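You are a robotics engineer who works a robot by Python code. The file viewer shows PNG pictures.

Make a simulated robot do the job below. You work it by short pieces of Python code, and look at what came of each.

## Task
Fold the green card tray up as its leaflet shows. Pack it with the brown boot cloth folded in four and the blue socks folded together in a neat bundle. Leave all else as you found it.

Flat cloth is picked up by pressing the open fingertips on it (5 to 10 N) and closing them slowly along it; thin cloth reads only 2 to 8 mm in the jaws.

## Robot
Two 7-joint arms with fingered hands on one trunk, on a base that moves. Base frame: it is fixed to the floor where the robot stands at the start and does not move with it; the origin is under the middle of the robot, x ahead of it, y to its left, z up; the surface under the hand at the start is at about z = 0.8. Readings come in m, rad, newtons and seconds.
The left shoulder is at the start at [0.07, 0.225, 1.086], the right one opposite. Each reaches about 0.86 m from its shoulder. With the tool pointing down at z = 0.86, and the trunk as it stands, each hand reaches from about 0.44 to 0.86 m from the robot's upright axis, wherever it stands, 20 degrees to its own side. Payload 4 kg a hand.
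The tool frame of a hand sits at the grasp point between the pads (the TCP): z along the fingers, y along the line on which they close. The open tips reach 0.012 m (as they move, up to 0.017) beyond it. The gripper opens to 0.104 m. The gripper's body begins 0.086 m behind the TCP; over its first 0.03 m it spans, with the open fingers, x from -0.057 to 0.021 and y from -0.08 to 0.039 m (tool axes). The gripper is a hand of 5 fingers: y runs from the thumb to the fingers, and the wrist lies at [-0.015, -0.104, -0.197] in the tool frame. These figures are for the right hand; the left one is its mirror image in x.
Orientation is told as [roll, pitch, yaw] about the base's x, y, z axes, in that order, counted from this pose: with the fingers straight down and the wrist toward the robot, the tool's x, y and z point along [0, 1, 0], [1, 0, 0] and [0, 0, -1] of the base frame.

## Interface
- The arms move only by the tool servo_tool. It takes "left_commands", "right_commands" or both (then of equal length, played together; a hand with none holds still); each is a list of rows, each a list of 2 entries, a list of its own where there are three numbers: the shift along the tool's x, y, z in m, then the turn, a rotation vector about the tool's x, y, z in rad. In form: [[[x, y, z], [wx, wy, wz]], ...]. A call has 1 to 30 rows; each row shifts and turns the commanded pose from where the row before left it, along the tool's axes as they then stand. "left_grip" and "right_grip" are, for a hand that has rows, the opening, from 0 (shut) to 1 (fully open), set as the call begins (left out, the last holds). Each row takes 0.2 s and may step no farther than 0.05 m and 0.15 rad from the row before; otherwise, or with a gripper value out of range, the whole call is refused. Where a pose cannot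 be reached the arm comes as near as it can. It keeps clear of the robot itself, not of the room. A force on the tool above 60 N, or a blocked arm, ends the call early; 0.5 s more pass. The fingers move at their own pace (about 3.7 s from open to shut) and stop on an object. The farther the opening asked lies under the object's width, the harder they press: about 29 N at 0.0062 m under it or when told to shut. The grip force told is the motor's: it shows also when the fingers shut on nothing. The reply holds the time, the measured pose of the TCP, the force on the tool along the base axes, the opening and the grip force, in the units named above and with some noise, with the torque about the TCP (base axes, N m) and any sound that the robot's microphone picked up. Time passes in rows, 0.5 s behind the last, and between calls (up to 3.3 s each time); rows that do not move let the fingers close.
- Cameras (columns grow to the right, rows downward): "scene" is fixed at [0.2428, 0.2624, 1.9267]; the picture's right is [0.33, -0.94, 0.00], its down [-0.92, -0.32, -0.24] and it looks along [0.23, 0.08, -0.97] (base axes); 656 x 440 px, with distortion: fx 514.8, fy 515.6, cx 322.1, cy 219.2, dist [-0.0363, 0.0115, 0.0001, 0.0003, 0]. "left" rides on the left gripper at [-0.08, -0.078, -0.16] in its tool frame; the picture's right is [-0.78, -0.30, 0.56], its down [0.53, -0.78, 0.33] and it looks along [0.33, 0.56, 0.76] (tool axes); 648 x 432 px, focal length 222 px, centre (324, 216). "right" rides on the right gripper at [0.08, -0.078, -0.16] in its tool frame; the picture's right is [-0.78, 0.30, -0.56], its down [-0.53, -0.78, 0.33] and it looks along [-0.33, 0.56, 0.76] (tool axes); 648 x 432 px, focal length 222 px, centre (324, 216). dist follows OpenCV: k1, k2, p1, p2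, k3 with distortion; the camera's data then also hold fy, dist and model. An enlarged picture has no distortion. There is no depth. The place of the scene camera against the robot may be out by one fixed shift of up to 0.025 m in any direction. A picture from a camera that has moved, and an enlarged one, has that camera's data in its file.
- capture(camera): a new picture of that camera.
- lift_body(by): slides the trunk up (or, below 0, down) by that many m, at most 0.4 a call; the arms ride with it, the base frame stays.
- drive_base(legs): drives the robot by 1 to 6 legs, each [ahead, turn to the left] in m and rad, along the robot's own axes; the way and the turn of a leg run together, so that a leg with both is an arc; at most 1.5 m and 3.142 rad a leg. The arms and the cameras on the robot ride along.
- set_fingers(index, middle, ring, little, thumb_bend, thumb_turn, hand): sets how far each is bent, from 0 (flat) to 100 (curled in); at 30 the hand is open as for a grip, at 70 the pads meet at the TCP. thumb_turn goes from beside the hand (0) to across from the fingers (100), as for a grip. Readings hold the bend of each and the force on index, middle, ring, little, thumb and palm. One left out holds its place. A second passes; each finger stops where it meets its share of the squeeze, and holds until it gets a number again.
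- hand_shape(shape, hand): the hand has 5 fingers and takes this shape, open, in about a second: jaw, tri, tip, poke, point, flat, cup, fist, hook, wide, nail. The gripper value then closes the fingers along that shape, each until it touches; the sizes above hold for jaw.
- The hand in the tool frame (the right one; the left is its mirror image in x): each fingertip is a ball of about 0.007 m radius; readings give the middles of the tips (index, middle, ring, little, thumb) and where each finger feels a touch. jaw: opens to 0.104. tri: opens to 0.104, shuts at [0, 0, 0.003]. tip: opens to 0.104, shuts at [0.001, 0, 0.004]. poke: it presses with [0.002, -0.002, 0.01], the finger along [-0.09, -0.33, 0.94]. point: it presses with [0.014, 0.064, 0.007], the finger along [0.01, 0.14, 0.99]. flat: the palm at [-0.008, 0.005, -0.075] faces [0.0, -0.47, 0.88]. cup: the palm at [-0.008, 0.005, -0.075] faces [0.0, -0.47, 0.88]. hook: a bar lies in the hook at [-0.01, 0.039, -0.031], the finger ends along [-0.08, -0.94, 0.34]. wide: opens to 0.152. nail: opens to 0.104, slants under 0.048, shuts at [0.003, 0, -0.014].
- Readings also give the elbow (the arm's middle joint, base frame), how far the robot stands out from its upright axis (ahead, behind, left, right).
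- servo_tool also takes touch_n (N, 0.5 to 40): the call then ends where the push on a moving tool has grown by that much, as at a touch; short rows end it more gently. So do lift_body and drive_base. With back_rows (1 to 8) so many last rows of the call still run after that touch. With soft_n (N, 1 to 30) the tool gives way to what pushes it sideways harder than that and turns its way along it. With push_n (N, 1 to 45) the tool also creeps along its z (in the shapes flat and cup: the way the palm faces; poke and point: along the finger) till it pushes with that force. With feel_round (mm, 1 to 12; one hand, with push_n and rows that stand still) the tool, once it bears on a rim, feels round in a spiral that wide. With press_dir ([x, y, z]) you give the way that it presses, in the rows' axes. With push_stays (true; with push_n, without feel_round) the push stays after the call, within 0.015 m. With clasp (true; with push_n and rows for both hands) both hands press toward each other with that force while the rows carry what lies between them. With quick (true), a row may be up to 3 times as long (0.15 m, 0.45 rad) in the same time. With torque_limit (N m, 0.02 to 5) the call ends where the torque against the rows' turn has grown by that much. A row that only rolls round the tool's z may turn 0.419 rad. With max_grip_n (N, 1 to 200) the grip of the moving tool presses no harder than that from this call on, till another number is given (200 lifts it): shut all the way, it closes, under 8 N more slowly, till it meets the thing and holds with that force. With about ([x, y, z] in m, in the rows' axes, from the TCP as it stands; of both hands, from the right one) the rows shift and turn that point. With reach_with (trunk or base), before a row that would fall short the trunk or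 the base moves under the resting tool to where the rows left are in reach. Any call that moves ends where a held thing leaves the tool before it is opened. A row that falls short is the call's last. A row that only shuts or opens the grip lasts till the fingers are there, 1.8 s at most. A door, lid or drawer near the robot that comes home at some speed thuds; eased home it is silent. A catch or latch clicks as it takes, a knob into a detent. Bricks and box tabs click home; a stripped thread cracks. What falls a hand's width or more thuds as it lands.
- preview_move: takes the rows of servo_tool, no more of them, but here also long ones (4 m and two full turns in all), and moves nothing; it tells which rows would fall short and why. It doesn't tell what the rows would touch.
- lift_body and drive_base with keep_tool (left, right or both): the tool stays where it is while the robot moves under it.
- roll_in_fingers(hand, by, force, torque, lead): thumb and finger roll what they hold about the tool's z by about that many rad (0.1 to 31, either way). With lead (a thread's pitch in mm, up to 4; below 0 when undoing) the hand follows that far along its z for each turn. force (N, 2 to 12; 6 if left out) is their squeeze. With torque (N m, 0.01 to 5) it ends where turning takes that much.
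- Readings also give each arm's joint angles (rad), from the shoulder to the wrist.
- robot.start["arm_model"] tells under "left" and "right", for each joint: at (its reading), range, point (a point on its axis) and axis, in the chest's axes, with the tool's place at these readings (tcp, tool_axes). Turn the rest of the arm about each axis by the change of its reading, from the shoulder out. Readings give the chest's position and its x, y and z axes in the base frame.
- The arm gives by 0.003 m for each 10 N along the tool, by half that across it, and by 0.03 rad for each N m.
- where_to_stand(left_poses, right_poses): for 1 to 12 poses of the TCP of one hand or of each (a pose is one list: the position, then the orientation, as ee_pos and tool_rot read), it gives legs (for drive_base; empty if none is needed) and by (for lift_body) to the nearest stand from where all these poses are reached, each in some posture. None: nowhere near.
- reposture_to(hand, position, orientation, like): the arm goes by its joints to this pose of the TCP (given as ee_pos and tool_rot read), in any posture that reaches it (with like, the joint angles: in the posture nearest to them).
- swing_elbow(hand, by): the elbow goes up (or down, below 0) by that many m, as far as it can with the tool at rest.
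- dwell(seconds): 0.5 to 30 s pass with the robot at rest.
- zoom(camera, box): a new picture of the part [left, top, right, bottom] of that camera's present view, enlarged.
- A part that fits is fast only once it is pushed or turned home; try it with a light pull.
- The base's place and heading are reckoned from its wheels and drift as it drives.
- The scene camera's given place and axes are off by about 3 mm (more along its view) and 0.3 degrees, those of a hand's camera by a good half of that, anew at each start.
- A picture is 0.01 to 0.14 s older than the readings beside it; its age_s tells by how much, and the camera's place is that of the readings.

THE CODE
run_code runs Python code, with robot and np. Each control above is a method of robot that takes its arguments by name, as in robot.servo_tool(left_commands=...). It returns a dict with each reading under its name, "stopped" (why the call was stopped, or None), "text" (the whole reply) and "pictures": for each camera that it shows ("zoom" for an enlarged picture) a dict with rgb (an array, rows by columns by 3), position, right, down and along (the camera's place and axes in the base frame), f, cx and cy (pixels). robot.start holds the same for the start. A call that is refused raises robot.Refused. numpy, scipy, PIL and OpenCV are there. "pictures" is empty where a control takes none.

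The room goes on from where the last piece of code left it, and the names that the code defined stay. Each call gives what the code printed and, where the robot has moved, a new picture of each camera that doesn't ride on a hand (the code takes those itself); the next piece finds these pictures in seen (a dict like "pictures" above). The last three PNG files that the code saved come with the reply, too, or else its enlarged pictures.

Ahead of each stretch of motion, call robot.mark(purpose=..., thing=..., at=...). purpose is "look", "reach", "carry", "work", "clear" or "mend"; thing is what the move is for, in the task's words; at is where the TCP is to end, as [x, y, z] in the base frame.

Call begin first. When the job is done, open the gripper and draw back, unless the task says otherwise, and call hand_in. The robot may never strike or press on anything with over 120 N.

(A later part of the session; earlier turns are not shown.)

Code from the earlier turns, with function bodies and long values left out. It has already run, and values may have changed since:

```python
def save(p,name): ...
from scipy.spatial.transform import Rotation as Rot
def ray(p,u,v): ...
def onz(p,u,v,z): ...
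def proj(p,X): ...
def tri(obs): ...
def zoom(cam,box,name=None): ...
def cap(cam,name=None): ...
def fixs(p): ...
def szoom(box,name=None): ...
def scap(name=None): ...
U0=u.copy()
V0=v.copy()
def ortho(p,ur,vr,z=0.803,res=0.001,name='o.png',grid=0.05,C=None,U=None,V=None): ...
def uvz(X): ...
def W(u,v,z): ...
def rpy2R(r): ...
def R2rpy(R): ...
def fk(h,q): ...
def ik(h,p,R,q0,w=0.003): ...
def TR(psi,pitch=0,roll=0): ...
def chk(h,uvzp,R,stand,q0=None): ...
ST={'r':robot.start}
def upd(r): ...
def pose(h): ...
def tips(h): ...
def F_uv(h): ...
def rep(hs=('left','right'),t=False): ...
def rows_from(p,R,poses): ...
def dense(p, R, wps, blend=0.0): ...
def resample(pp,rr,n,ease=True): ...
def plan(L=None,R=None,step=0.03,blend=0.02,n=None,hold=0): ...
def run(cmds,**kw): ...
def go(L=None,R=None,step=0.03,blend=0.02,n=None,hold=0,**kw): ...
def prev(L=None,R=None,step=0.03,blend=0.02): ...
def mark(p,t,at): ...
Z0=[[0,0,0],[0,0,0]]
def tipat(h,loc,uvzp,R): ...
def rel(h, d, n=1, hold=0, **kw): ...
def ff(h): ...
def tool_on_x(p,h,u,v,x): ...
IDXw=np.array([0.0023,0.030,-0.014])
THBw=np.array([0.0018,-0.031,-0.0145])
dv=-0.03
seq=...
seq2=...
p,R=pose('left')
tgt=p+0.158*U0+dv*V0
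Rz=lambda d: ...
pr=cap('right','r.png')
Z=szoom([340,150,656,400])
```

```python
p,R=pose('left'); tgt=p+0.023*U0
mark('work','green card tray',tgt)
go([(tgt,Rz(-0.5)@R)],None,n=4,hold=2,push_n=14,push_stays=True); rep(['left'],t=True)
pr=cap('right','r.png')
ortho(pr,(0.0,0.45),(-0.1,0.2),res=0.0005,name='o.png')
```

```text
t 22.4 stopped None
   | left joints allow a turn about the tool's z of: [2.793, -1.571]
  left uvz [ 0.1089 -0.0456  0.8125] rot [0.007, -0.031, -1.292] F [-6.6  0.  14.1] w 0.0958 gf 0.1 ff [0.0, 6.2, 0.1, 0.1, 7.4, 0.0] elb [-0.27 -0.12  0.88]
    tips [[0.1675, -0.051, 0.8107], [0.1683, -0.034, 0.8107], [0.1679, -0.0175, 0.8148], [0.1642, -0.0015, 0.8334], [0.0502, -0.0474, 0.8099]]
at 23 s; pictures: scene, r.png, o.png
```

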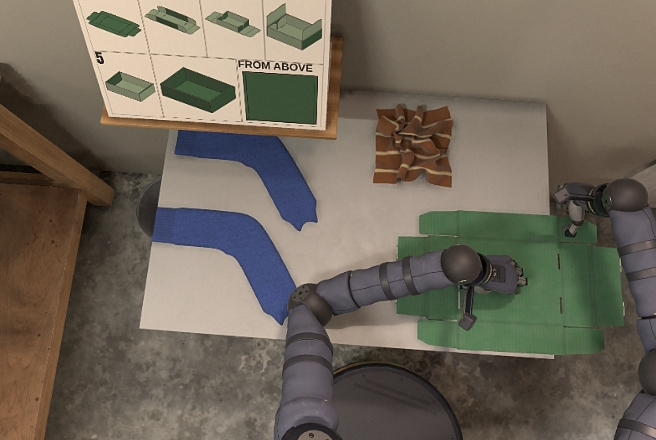

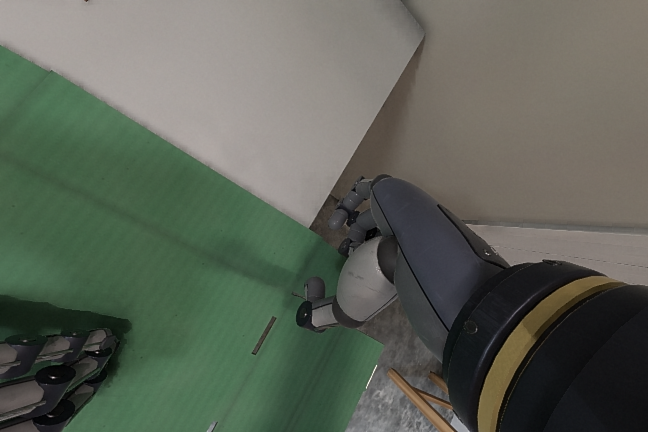

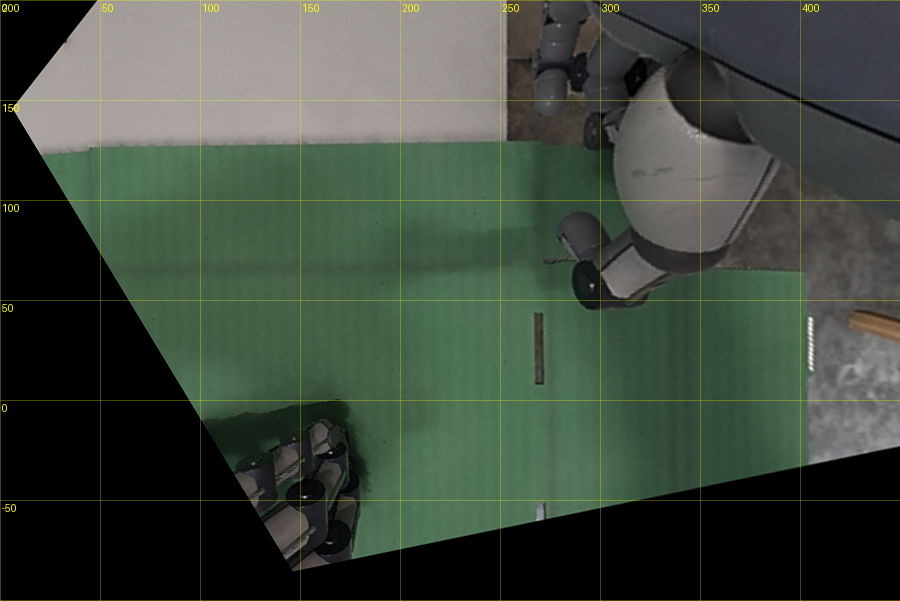

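```python
mark('reach','green card tray',tipat('right',IDXw,(0.266,0.12,0.79),TR(0,-25))[0])
upd(robot.set_fingers(middle=30,ring=30,hand='right')); print(ST['r']['right_fingertips'])
IDXw=np.array(ST['r']['right_fingertips'][0]);THBw=np.array(ST['r']['right_fingertips'][4])
def arc(H,th,r,sgn,off=0.0085):
    t=np.radians(th); return H[0]+sgn*(r*np.cos(t)+off*np.sin(t)), H[1]+r*np.sin(t)-off*np.cos(t)
HF=(0.068,0.802)
wp=[tipat('right',IDXw,(0.266,0.143,0.7905),TR(0,-25)),tipat('right',IDXw,(0.266,0.120,0.7905),TR(0,-25))]
go(None,wp,step=0.012,blend=0.004); rep(['right'],t=True)
a=zoom('right',[270,160,420,310],'a.png')
if ff('right').max()<3:
    wp=[tipat('right',IDXw,(0.266,*arc(HF,th,0.052,1)),TR(0,-25+th*0.15)) for th in range(5,46,10)]
    mark('work','green card tray',wp[-1][0])
    go(None,wp,step=0.009,blend=0.003); rep(t=True)
    b=cap('right','b.png')
```

```text
[[0.0025, 0.0307, -0.0135], [-0.0104, 0.0354, -0.0067], [-0.0274, 0.0264, -0.0128], [-0.0367, -0.0078, -0.0621], [0.0019, -0.0311, -0.0145]]
t 26.6 stopped None
   | right joints allow a turn about the tool's z of: [1.222, -0.698]
  right uvz [0.2696 0.086  0.7906] rot [0.0, 0.435, 0.267] F [0.  0.1 0.3] w 0.0461 gf 0.2 ff [0.1, 0.0, 0.1, 0.0, 0.0, 0.0] elb [ 0.37 -0.22  1.04]
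    tips [[0.2671, 0.119, 0.7901], [0.2817, 0.1382, 0.7624], [0.2969, 0.1364, 0.7665], [0.3062, 0.1051, 0.8502], [0.2677, 0.0639, 0.8169]]
t 28.5 stopped None
   | right joints allow a turn about the tool's z of: [1.571, -1.047]
  left uvz [ 0.1112 -0.0459  0.8154] rot [0.007, -0.044, -1.293] F [-3.8 -1.7 14.8] w 0.0958 gf 0.0 ff [0.0, 9.8, 0.0, 0.0, 6.3, 0.1] elb [-0.27 -0.12  0.88]
    tips [[0.1699, -0.0514, 0.8143], [0.1709, -0.0348, 0.8148], [0.1701, -0.0179, 0.8185], [0.1662, -0.0019, 0.8371], [0.0514, -0.0465, 0.8117]]
  right uvz [0.269  0.0778 0.828 ] rot [0.0, 0.326, 0.264] F [ 1.6  0.5 -5.5] w 0.0497 gf 3.4 ff [6.2, 0.0, 0.0, 0.0, 0.0, 0.0] elb [ 0.4  -0.25  1.05]
    tips [[0.2683, 0.1132, 0.8283], [0.2813, 0.1327, 0.8056], [0.2958, 0.1336, 0.8089], [0.3057, 0.0903, 0.8893], [0.2671, 0.053, 0.8517]]
at 29 s; pictures: scene, a.png, b.png
```

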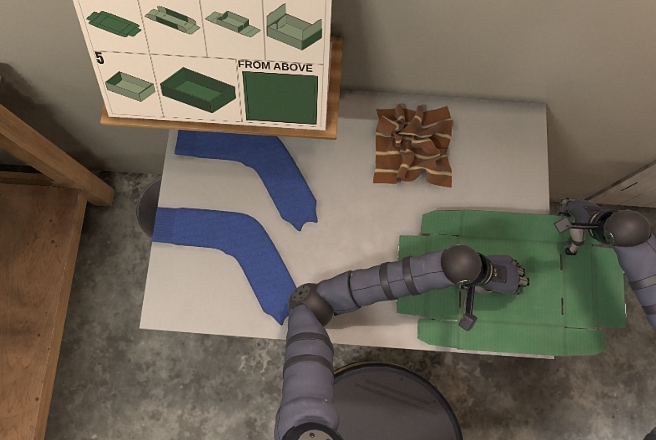

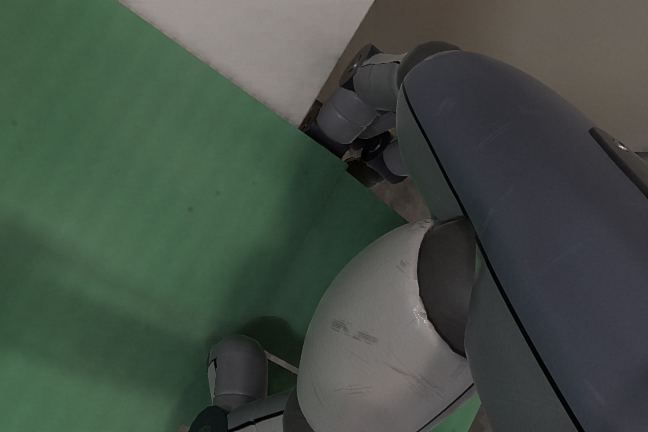

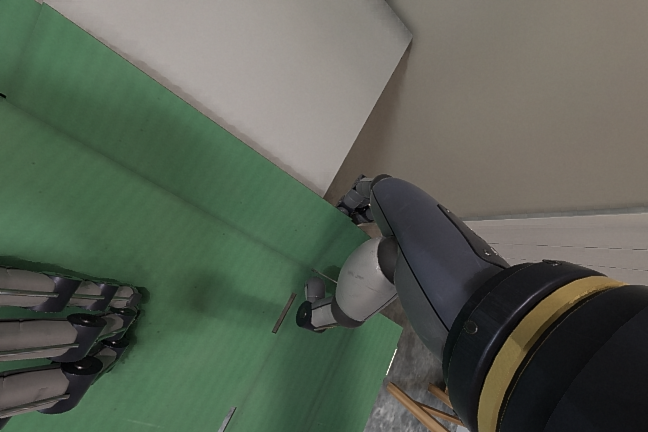

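```python
mark('work','green card tray',tipat('right',IDXw,(0.256,*arc(HF,100,0.05,1)),TR(0,-10))[0])
upd(robot.servo_tool(left_commands=[Z0]*3,push_n=22,push_stays=True)); rep(t=True)
wp=[tipat('right',IDXw,(0.266-0.010*(th-45)/55,*arc(HF,th,0.051,1)),TR(0,-25+th*0.15)) for th in range(55,101,9)]
go(None,wp,step=0.008,blend=0.003); rep(t=True)
b=cap('right','b.png');a=cap('left','a.png')
Z=szoom([380,170,656,380],'z.png')
```

```text
t 29.6 stopped None
   | left joints allow a turn about the tool's z of: [2.793, -1.571]
  left uvz [ 0.1114 -0.0459  0.813 ] rot [0.007, -0.042, -1.299] F [-3.1 -0.6 22.5] w 0.0958 gf 0.0 ff [0.0, 10.4, 0.0, 0.0, 10.4, 0.0] elb [-0.27 -0.12  0.88]
    tips [[0.17, -0.0517, 0.8118], [0.1705, -0.0348, 0.8118], [0.1705, -0.0182, 0.816], [0.1668, -0.0022, 0.8346], [0.0516, -0.0461, 0.8094]]
  right uvz [0.2684 0.0771 0.8274] rot [0.0, 0.328, 0.264] F [ 1.  -0.8 -6. ] w 0.049 gf 3.2 ff [5.7, 0.0, 0.1, 0.1, 0.0, 0.0] elb [ 0.4  -0.25  1.05]
    tips [[0.2677, 0.1122, 0.8276], [0.2807, 0.1319, 0.8049], [0.2952, 0.1328, 0.8082], [0.3051, 0.0896, 0.8887], [0.2665, 0.0523, 0.8511]]
t 31.8 stopped None
   | right joints allow a turn about the tool's z of: [2.269, -1.92]
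  left uvz [ 0.1125 -0.0463  0.8125] rot [0.009, -0.038, -1.297] F [-1.1 -0.3 20.9] w 0.0972 gf 0.1 ff [0.0, 10.9, 0.0, 0.0, 10.4, 0.0] elb [-0.27 -0.12  0.88]
    tips [[0.1712, -0.052, 0.8111], [0.171, -0.0347, 0.8112], [0.1716, -0.0185, 0.8153], [0.1679, -0.0025, 0.8339], [0.0527, -0.0466, 0.8091]]
  right uvz [0.2588 0.0372 0.8495] rot [0.004, 0.159, 0.267] F [1.9 3.4 0. ] w 0.0493 gf 1.7 ff [4.1, 0.0, 0.1, 0.0, 0.0, 0.0] elb [ 0.45 -0.29  1.06]
    tips [[0.2579, 0.0738, 0.8573], [0.2704, 0.0956, 0.8362], [0.2854, 0.0954, 0.8399], [0.2958, 0.0394, 0.9119], [0.257, 0.0088, 0.8687]]
at 32 s; pictures: scene, b.png, a.png, z.png
```

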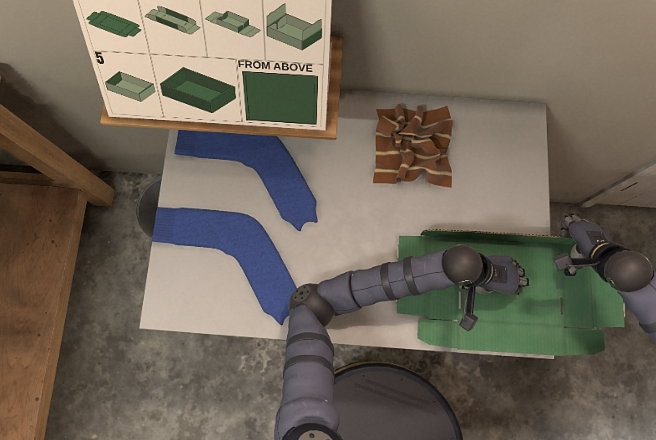

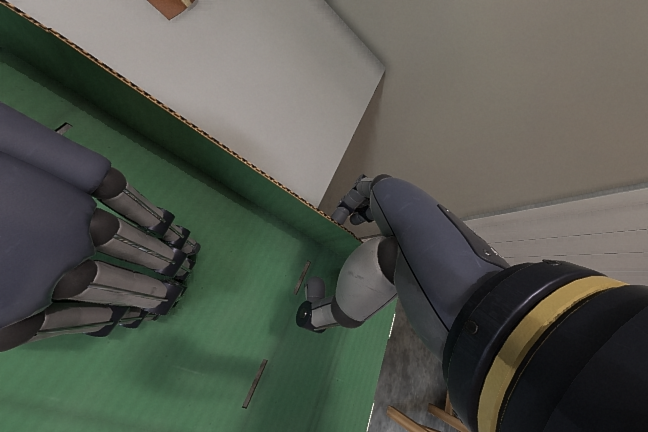

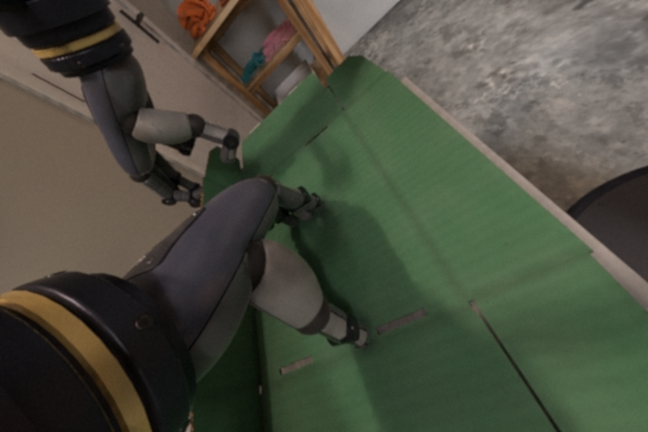

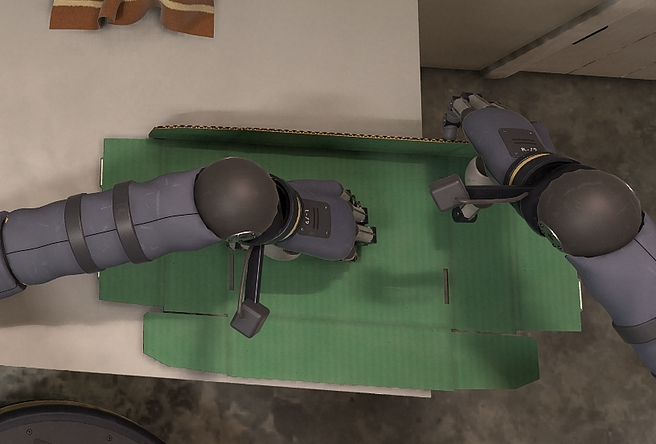

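```python
ortho(b,(0.0,0.45),(-0.15,0.15),res=0.0005,name='o.png')
ortho(b,(0.0,0.45),(-0.15,0.15),z=0.863,res=0.0005,name='o2.png')
a=zoom('right',[290,170,400,280],'a.png')
print(ST['r']['right_touch'],ST['r']['right_fingertips'])
```

```text
[[0.0011, 0.0281, -0.0117], None, None, None, None] [[0.0009, 0.0349, -0.0135], [-0.0117, 0.0598, 0.0038], [-0.0267, 0.059, 0.0002], [-0.0367, -0.0078, -0.0621], [0.0019, -0.0311, -0.0145]]
at 34 s; pictures: o.png, o2.png, a.png
```

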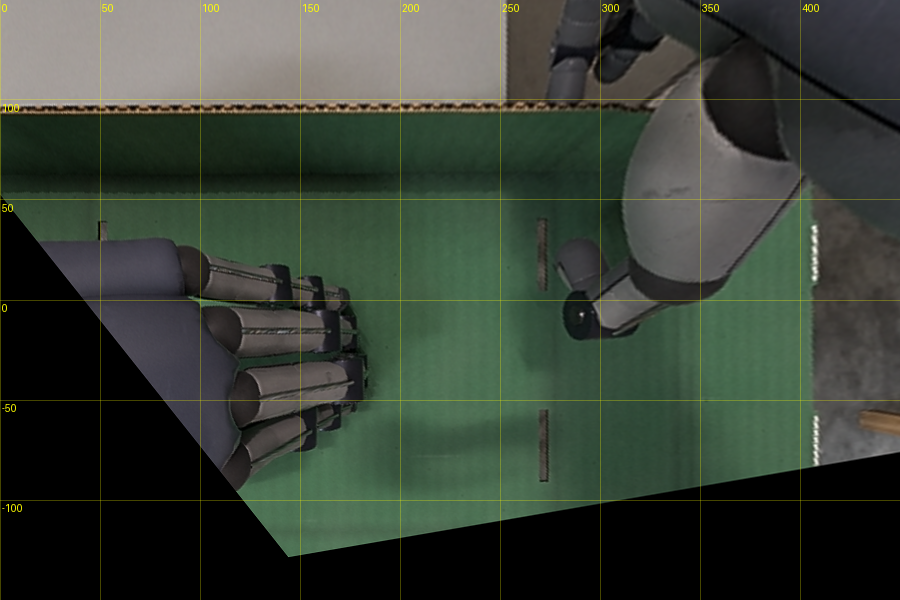

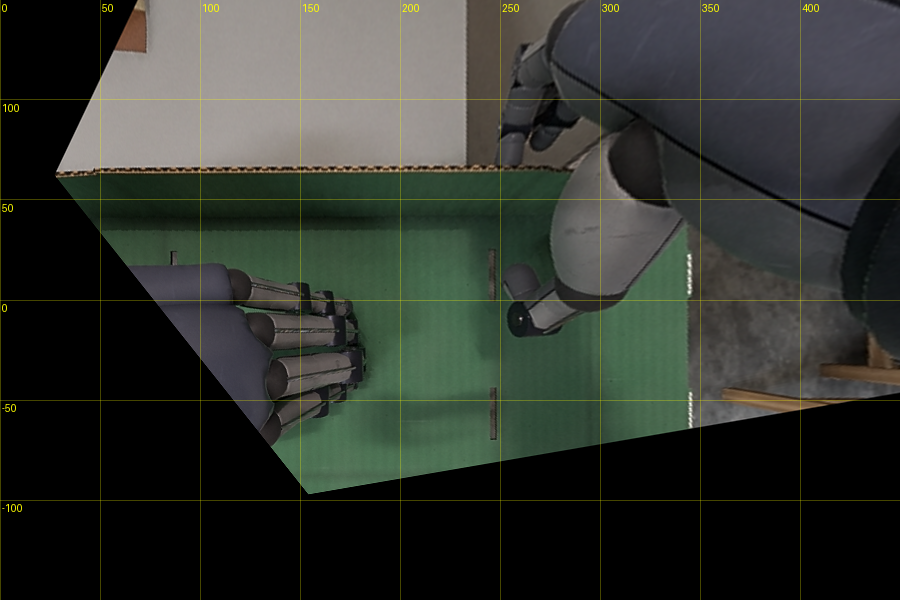

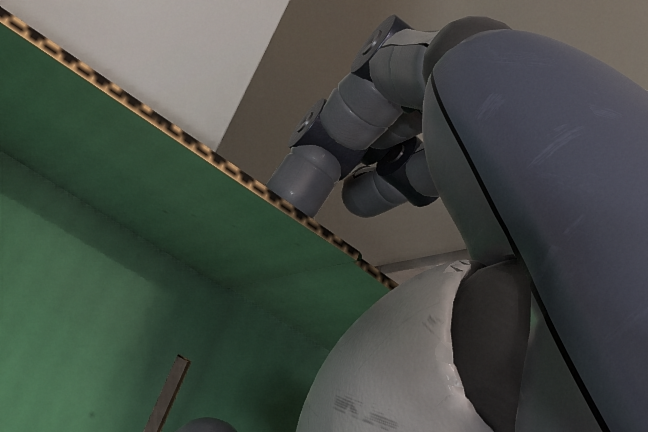

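```python
mark('work','green card tray',pose('right')[0]-0.017*V0)
rel('right',(0,-0.0175,-0.005),4,hold=1); rep(['right'],t=True)
b=cap('right')
ortho(b,(0.0,0.45),(-0.1,0.15),z=0.858,res=0.0005,name='o.png')
mark('clear','green card tray',pose('right')[0]+0.04*V0)
rel('right',(0,0.036,0.008),4); rep(['right'],t=True)
b=cap('right')
ortho(b,(0.0,0.45),(-0.1,0.15),z=0.863,res=0.0005,name='o2.png')
ortho(b,(0.0,0.45),(-0.1,0.15),z=0.803,res=0.0005,name='o3.png')
```

```text
t 35.7 stopped None
   | right joints allow a turn about the tool's z of: [2.618, -2.094]
  right uvz [0.2579 0.0202 0.8464] rot [0.003, 0.155, 0.265] F [2.  2.5 2.1] w 0.0486 gf 2.2 ff [4.3, 0.0, 0.0, 0.1, 0.0, 0.1] elb [ 0.45 -0.3   1.05]
    tips [[0.2565, 0.0548, 0.854], [0.2696, 0.0787, 0.8334], [0.2847, 0.0785, 0.837], [0.2948, 0.0221, 0.9089], [0.2561, -0.0083, 0.8655]]
t 37.2 stopped None
   | right joints allow a turn about the tool's z of: [2.094, -1.745]
  right uvz [0.2581 0.054  0.8511] rot [0.002, 0.167, 0.267] F [-1.4 -0.   0.1] w 0.0468 gf 1.0 ff [1.1, 0.0, 0.0, 0.0, 0.0, 0.0] elb [ 0.43 -0.28  1.05]
    tips [[0.2572, 0.0875, 0.8595], [0.2704, 0.1123, 0.8374], [0.2847, 0.1121, 0.841], [0.2949, 0.0566, 0.9136], [0.2563, 0.0257, 0.8706]]
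at 37 s; pictures: scene, o.png, o2.png, o3.png
```

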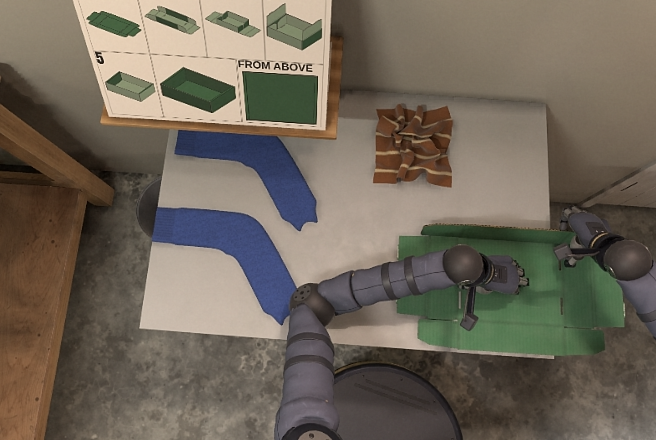

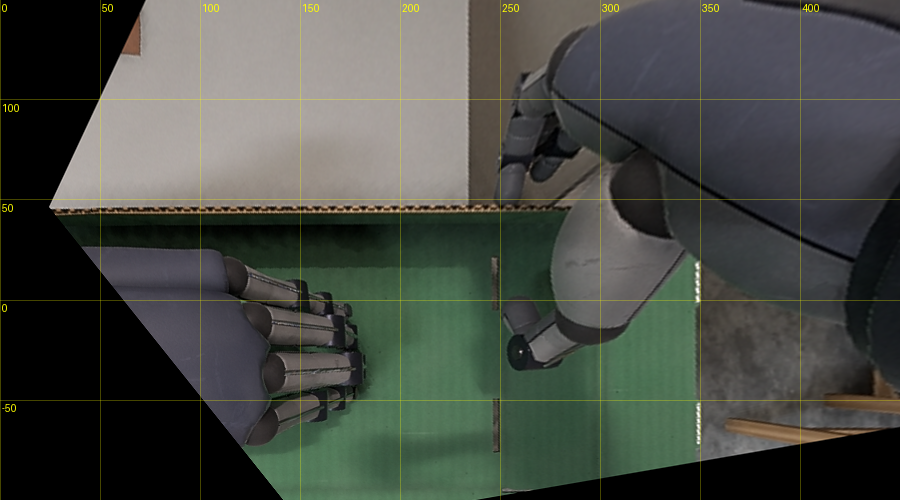

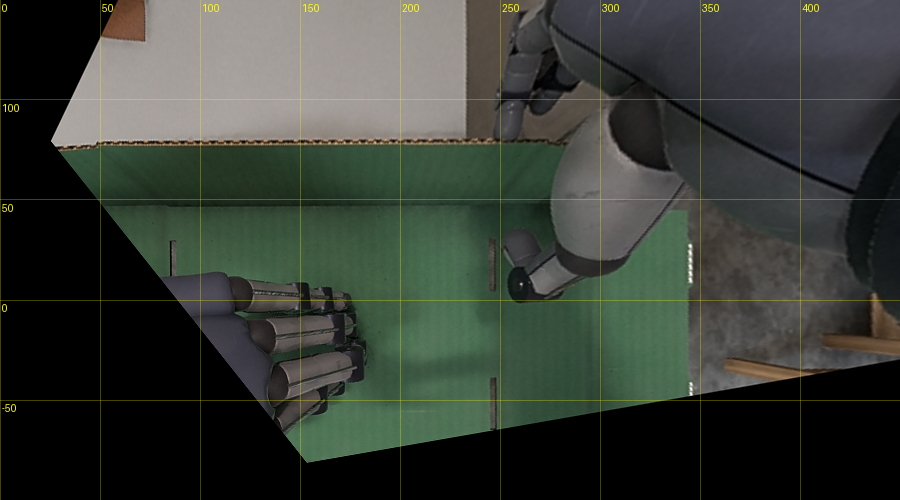

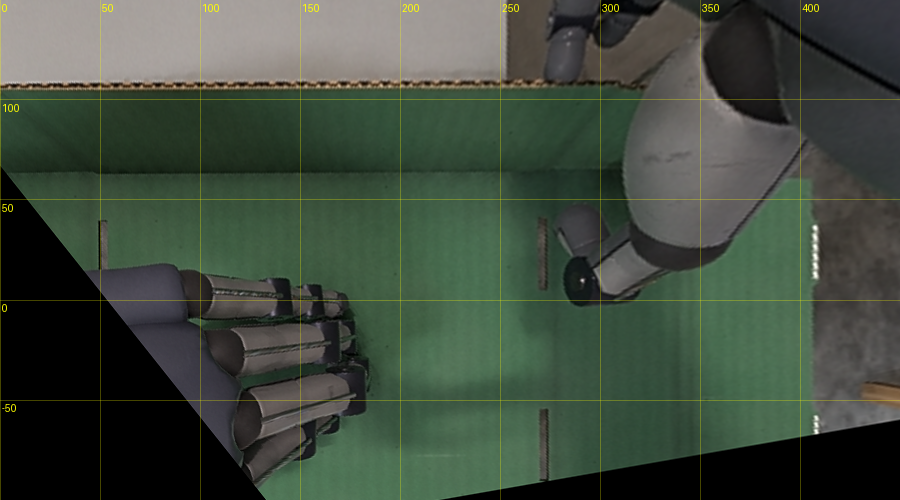

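```python
HF=(0.066,0.802)
wp=[tipat('right',IDXw,(0.256,*arc(HF,th,0.049,1,off=0.0085-0.004*min(1,(th-78)/25))),TR(0,-10+(th-78)*0.22)) for th in (82,92,102,112,122,130,137)]
mark('work','green card tray',wp[-1][0])
go(None,wp,step=0.009,blend=0.003,hold=1); rep(t=True)
b=cap('right','b.png')
ortho(b,(0.0,0.45),(-0.1,0.15),z=0.844,res=0.0005,name='o.png')
```

```text
t 39.6 stopped None
   | right joints allow a turn about the tool's z of: [2.269, -3.491]
  left uvz [ 0.1116 -0.0462  0.8124] rot [0.009, -0.032, -1.298] F [-4.2 -0.5 22. ] w 0.0965 gf 0.0 ff [0.1, 9.9, 0.0, 0.0, 13.2, 0.1] elb [-0.27 -0.12  0.88]
    tips [[0.1703, -0.0519, 0.8106], [0.1705, -0.0349, 0.8112], [0.1708, -0.0184, 0.8148], [0.1672, -0.0024, 0.8335], [0.0528, -0.0468, 0.8097]]
  right uvz [0.2581 0.0044 0.8258] rot [-0.005, -0.061, 0.267] F [-1.7  3.3  2.5] w 0.049 gf 2.1 ff [4.5, 0.0, 0.0, 0.0, 0.1, 0.1] elb [ 0.48 -0.35  1.03]
    tips [[0.2567, 0.0356, 0.8411], [0.2704, 0.0644, 0.8257], [0.2847, 0.0634, 0.8293], [0.2945, -0.0071, 0.8875], [0.2562, -0.0275, 0.8384]]
at 40 s; pictures: scene, b.png, o.png
```

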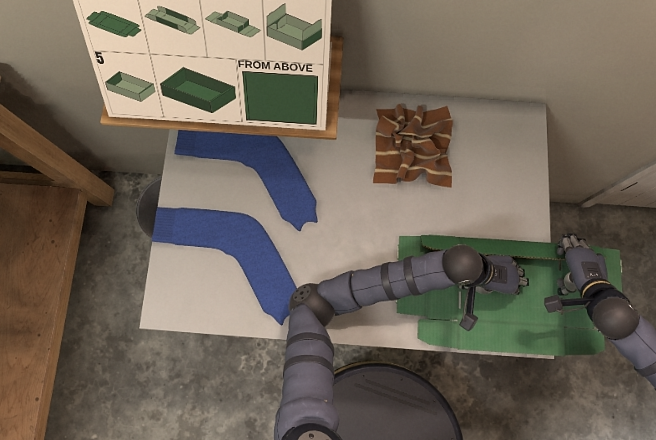

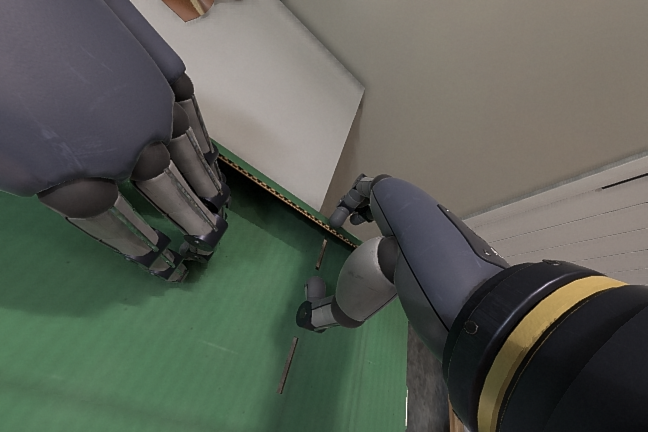

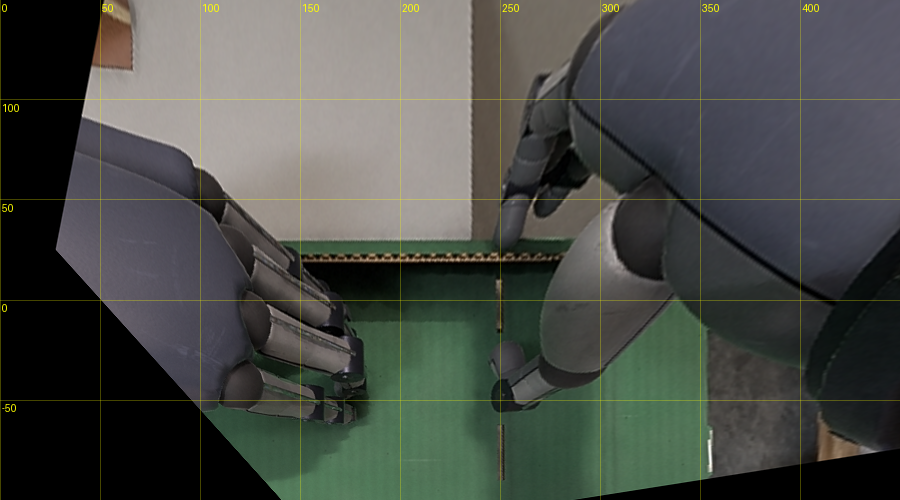

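```python
wp=[tipat('right',IDXw,(0.256,*arc(HF,th,0.052,1)),TR(0,3)) for th in (122,105,88)]+[tipat('right',IDXw,(0.26,0.085,0.895),TR(5,8))]
mark('clear','green card tray',wp[-1][0])
go(None,wp,step=0.018,blend=0.006); rep(['right'],t=True)
b=cap('right','b.png')
ortho(b,(0.0,0.45),(-0.2,0.15),z=0.863,res=0.0005,name='o.png')
ortho(b,(0.0,0.45),(-0.2,0.15),z=0.803,res=0.0005,name='o2.png')
```

```text
t 41.6 stopped None
   | right joints allow a turn about the tool's z of: [2.793, -2.967]
  right uvz [0.2654 0.0556 0.8748] rot [-0.002, -0.133, 0.351] F [-0.7 -1.1  0.3] w 0.0457 gf 0.0 ff [0.1, 0.0, 0.0, 0.0, 0.0, 0.1] elb [ 0.47 -0.33  1.05]
    tips [[0.2611, 0.0832, 0.8929], [0.2726, 0.1162, 0.879], [0.287, 0.1162, 0.8825], [0.3032, 0.0428, 0.9354], [0.2663, 0.0228, 0.885]]
at 42 s; pictures: scene, b.png, o.png, o2.png
```

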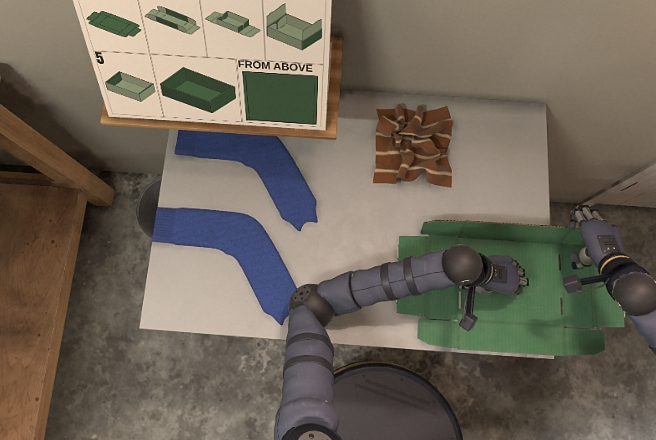

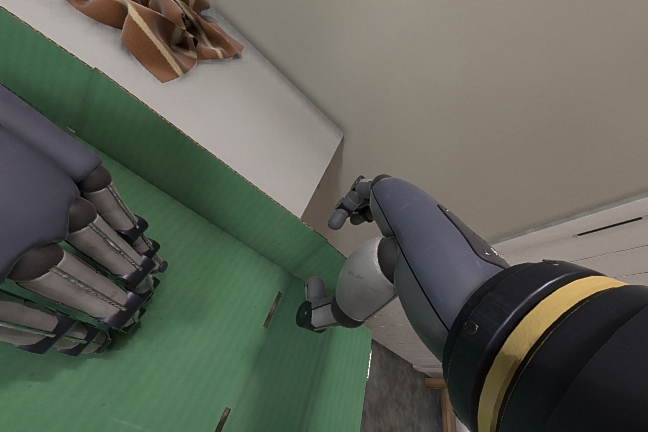

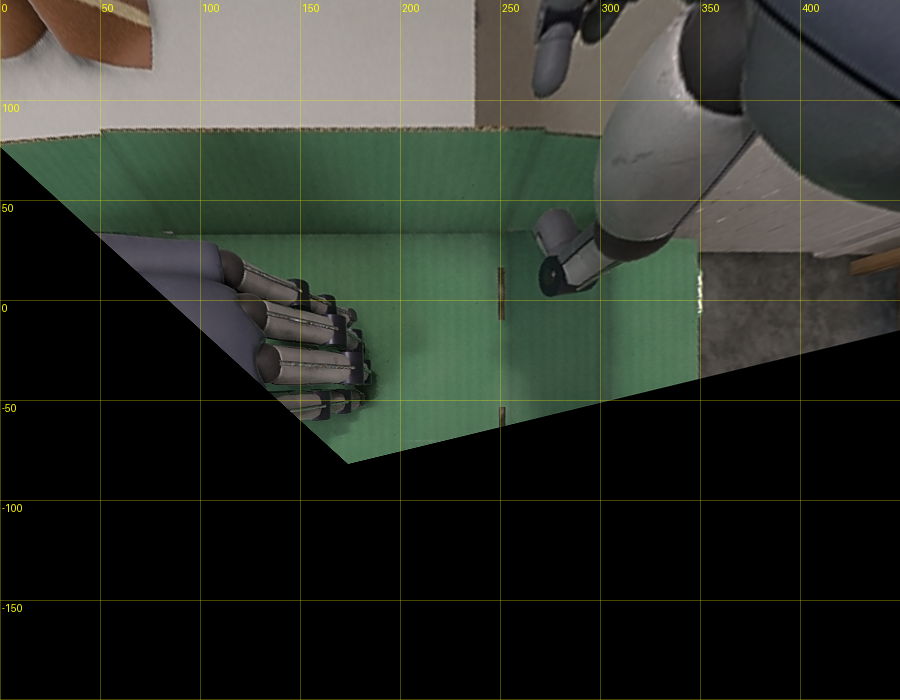

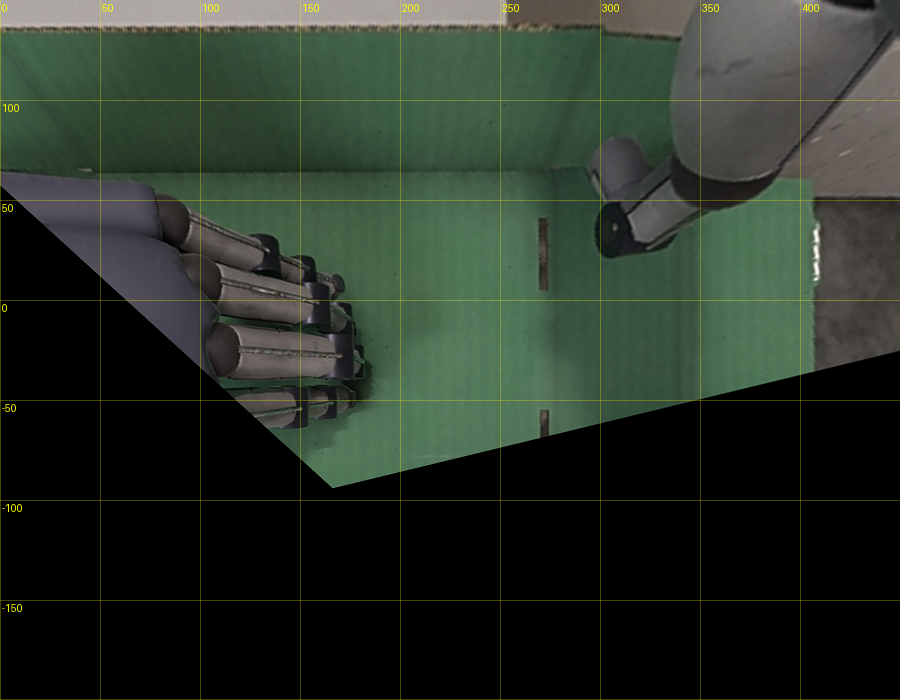

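```python
MID=np.array([-0.0117,0.0598,0.0038])
wp=[tipat('right',MID,(0.256,0.104,0.852),TR(0,0))]+[tipat('right',MID,(0.252,*arc(HF,th,0.047,1,off=0.0075)),TR(0,0)) for th in (85,100,115,130,145,155)]
mark('work','green card tray',wp[-1][0])
go(None,wp,step=0.013,blend=0.004); rep(['right'],t=True)
if ff('right').max()<8:
    wp=[tipat('right',MID,(0.252,*arc(HF,th,0.047,1,off=0.0075)),TR(0,0)) for th in (163,170)]
    go(None,wp,step=0.005,blend=0.002,hold=3); rep(t=True)
b=cap('right','b.png');a=cap('left','a.png')
```

```text
t 44.6 stopped None
   | right joints allow a turn about the tool's z of: [2.269, -3.665]
  right uvz [ 0.2401 -0.029   0.8385] rot [0.005, -0.023, 0.265] F [-0.4  6.8  7.2] w 0.0454 gf 5.1 ff [0.1, 9.6, 1.2, 0.1, 0.1, 0.1] elb [ 0.48 -0.35  1.04]
    tips [[0.2383, 0.0006, 0.8535], [0.2515, 0.0336, 0.8354], [0.2673, 0.0321, 0.8396], [0.2771, -0.0383, 0.9002], [0.2383, -0.0605, 0.8523]]
at 45 s; pictures: scene, b.png, a.png
```

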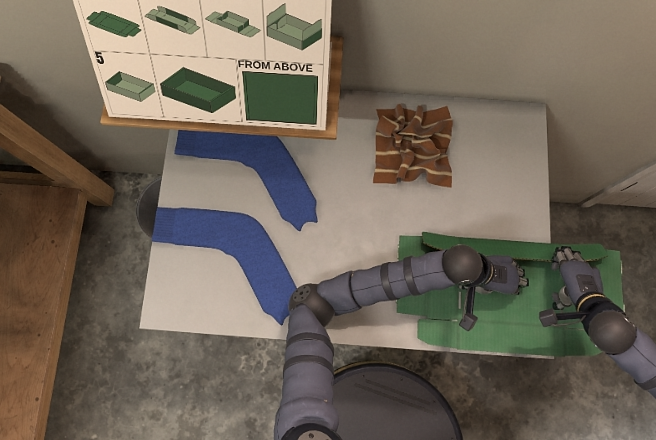

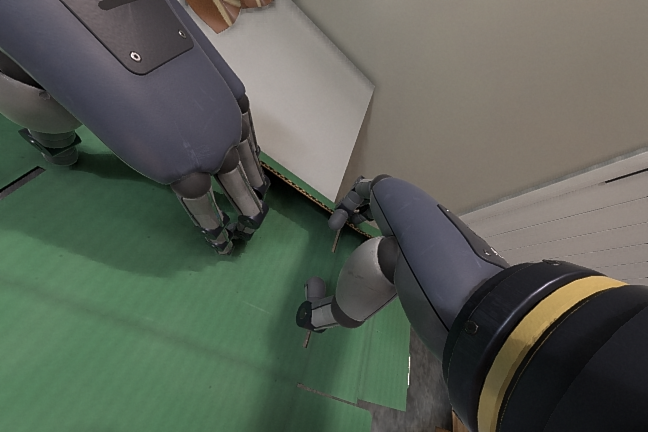

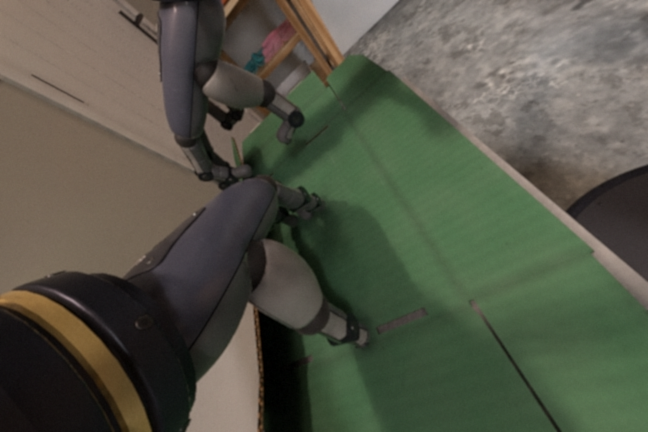

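```python
Z=szoom([400,215,640,345],'z.png')
a=zoom('left',[190,110,330,220],'a.png')
b=zoom('left',[220,280,400,432],'b.png')
print(ST['r']['text'])
```

```text
clock: 44.6
left_ee_pos: [0.4837, -0.0369, 0.8125]
left_tool_rot: [0.009, -0.037, -1.298]
left_wrist_force: [-0.9, -0.3, 22.0]
left_still pressing with: 22
left_wrist_torque: [0.24, -0.01, -0.16]
left_width: 0.0968
left_gripper_force: 0.2
left_shape: jaw
left_bend: [30.0, 30.0, 30.0, 30.0, 35.0, 97.0]
left_finger forces: [0.0, 10.2, 0.0, 0.0, 13.1, 0.0]
left_fingertips: [[-0.0062, 0.0585, 0.0036], [0.0108, 0.0589, 0.0032], [0.0273, 0.0594, -0.0003], [0.0435, 0.0565, -0.0189], [-0.0003, -0.0593, 0.0014]]
left_touch: [-, [0.0082, 0.0614, 0.0114], -, -, [-0.0025, -0.0656, 0.007]]
left_joint angles: [0.827, 0.312, -0.876, 1.782, 1.044, -1.361, -0.23]
left_elbow: [0.313, 0.312, 0.88]
right_ee_pos: [0.5337, -0.1564, 0.8385]
right_tool_rot: [0.005, -0.023, 0.265]
right_wrist_force: [6.4, 2.2, 7.2]
right_wrist_torque: [0.3, -0.54, 0.15]
right_width: 0.0454
right_gripper_force: 5.1
right_shape: fingers
right_bend: [61.0, 28.0, 29.0, 96.0, 40.0, 100.0]
right_finger forces: [0.1, 9.6, 1.2, 0.1, 0.1, 0.1]
right_fingertips: [[0.0019, 0.03, -0.0143], [-0.0114, 0.0626, 0.0045], [-0.0272, 0.0611, 0.0002], [-0.0367, -0.0078, -0.0621], [0.0019, -0.0311, -0.0145]]
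right_touch: [-, [-0.0115, 0.0601, 0.006], [-0.0263, 0.0574, 0.0039], -, -]
right_joint angles: [1.356, 0.909, -1.489, 2.04, 0.873, -1.136, 0.993]
right_elbow: [0.284, -0.473, 1.041]
right joints allow a turn about the tool's z of: [2.269, -3.665]
trunk travel left (down, up): [-0.581, 0.359]
robot x, y, heading: [0.0012, -0.001, 0.0]
stands out: [0.61, 0.27, 0.38, 0.54]
chest position: [-0.0019, 0.0008, 1.0864]
chest axes: [[1.0, 0.0002, 0.002], [-0.0002, 1.0, -0.0008], [-0.002, 0.0008, 1.0]]
at 48 s; pictures: z.png, a.png, b.png
```

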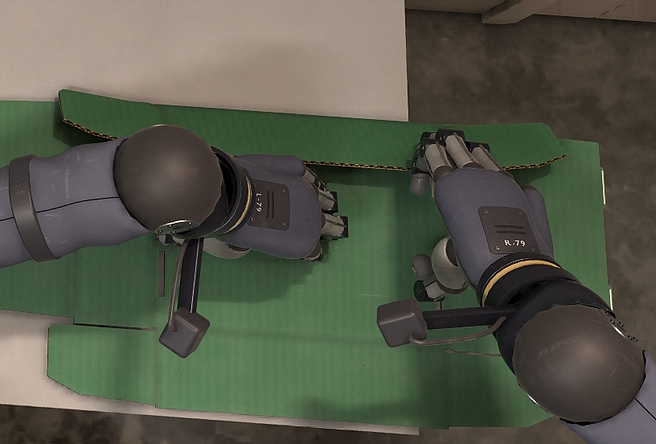

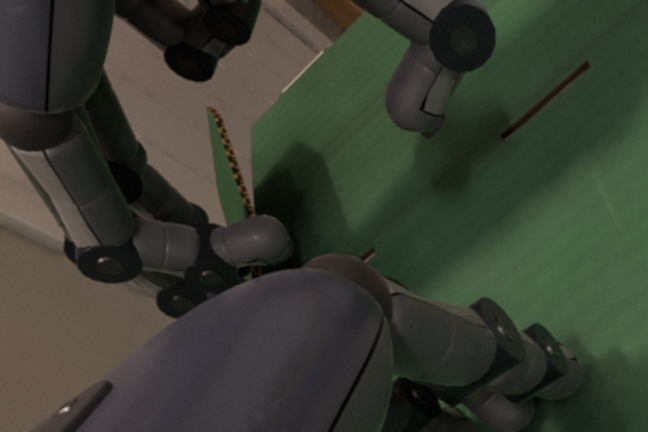

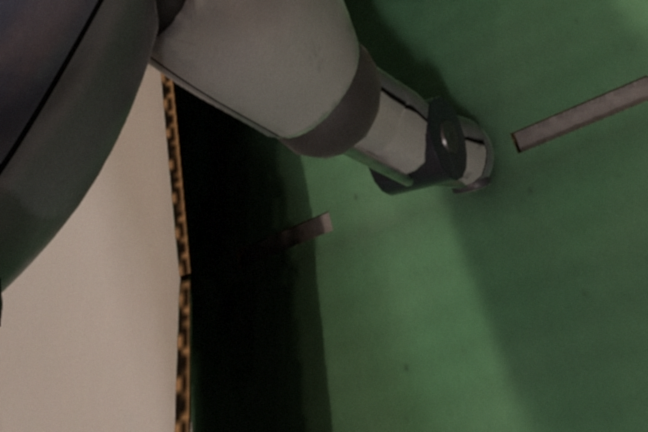

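```python
wp=[tipat('right',MID,(0.252,*arc(HF,th,0.05,1,off=0.0085)),TR(0,0)) for th in (130,112,95,80)]+[tipat('right',MID,(0.26,0.10,0.885),TR(5,5))]
mark('clear','green card tray',wp[-1][0])
go(None,wp,step=0.016,blend=0.006); rep(['right'],t=True)
def solve_wall(p,px,H,sgn,r=0.061):
    # pixel on the wall's top edge -> angle
    o,d=ray(p,*px);o=uvz(o);d=np.array([d@U0,d@V0,d[2]])
    a_=d[1]**2+d[2]**2;b_=2*((o[1]-H[0])*d[1]+(o[2]-H[1])*d[2]);c2=(o[1]-H[0])**2+(o[2]-H[1])**2-r*r
    t=(-b_-np.sqrt(b_*b_-4*a_*c2))/(2*a_);X=o+t*d
    return np.degrees(np.arctan2(X[2]-H[1],sgn*(X[1]-H[0]))),X
b=cap('right','b.png');print(uvz(b['position']))
ortho(b,(0.0,0.45),(-0.2,0.15),z=0.863,res=0.0005,name='o.png')
Z=szoom([400,200,640,345],'z.png')
```

```text
t 50.2 stopped None
   | right joints allow a turn about the tool's z of: [2.618, -3.142]
  right uvz [0.2531 0.0371 0.8758] rot [-0.002, -0.063, 0.351] F [-1.  -0.9 -0.8] w 0.045 gf 0.0 ff [0.0, 0.0, 0.0, 0.0, 0.1, 0.0] elb [ 0.47 -0.32  1.06]
    tips [[0.2486, 0.0651, 0.8913], [0.2594, 0.0981, 0.8758], [0.2744, 0.0988, 0.8798], [0.2905, 0.0286, 0.9374], [0.2539, 0.0051, 0.8883]]
[ 0.1812 -0.0577  1.0307]
at 51 s; pictures: scene, b.png, o.png, z.png
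```

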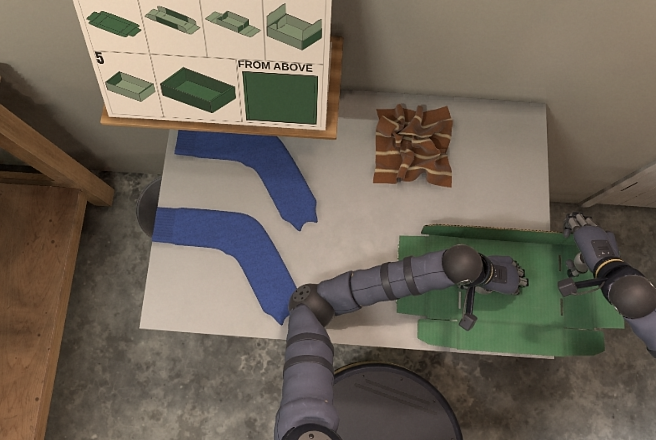

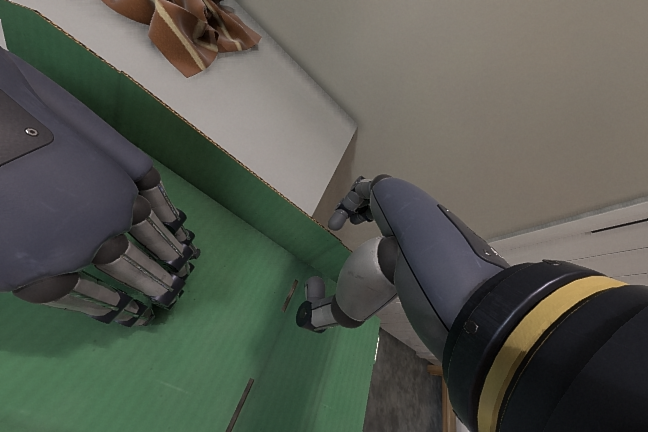

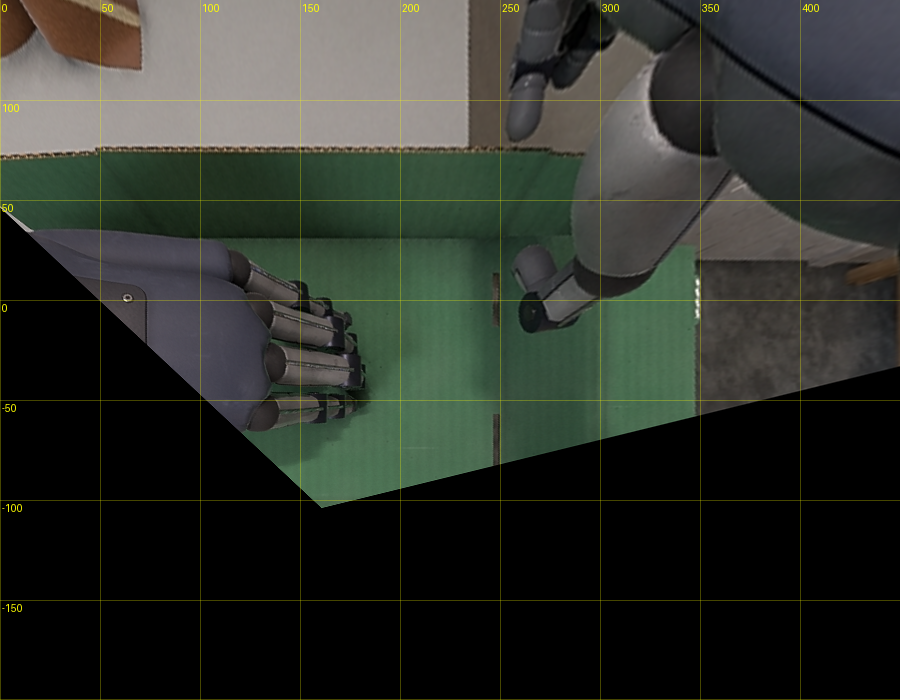

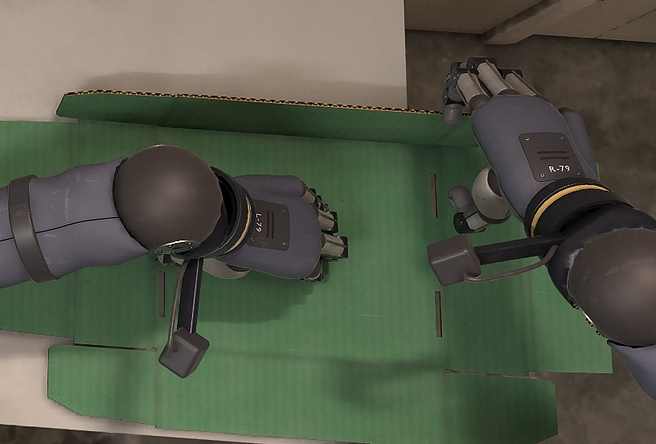

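```python
HN=(-0.1156,0.802)
wp=[tipat('right',THBw,(0.27,-0.17,0.875),TR(27,20)),tipat('right',THBw,(0.277,-0.197,0.835),TR(28,25))]
wp2=[tipat('right',THBw,(0.277,-0.197,0.7905),TR(28,25)),tipat('right',THBw,(0.266,-0.168,0.7905),TR(28,25))]
c=plan(None,wp+wp2); t=robot.preview_move(**c)['text'];print(t)
if 'every row' in t:
    mark('reach','green card tray',wp2[-1][0])
    go(None,wp,step=0.028,right_grip=0.44); rep(['right'],t=True);print(ST['r']['right_fingertips'])
    b=cap('right','b.png')
    ortho(b,(0.1,0.4),(-0.25,0.0),z=0.803,res=0.0004,name='o.png')
```

```text
every row is in reach
right fingertips at the last pose, as now bent (base frame): [[0.446, -0.181, 0.816], [0.482, -0.166, 0.813], [0.491, -0.179, 0.816], [0.433, -0.245, 0.843], [0.407, -0.219, 0.79]]
t 55.3 stopped None
   | right joints allow a turn about the tool's z of: [0.0, 0.0]
  right uvz [ 0.2632 -0.1661  0.8348] rot [0.007, -0.44, 0.751] F [-0.5 -1.6 -0.1] w 0.045 gf 0.0 ff [0.1, 0.1, 0.0, 0.0, 0.1, 0.0] elb [ 0.51 -0.57  1.08]
    tips [[0.2529, -0.1482, 0.8598], [0.2828, -0.1823, 0.8757], [0.3, -0.181, 0.8816], [0.3116, -0.1783, 0.8874], [0.2787, -0.1961, 0.8346]]
[[0.0009, 0.0293, -0.0138], [-0.0094, -0.0038, -0.0471], [-0.0252, -0.0076, -0.0555], [-0.0367, -0.0078, -0.0621], [0.0004, -0.0306, -0.0142]]
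at 55 s; pictures: scene, b.png, o.png
```

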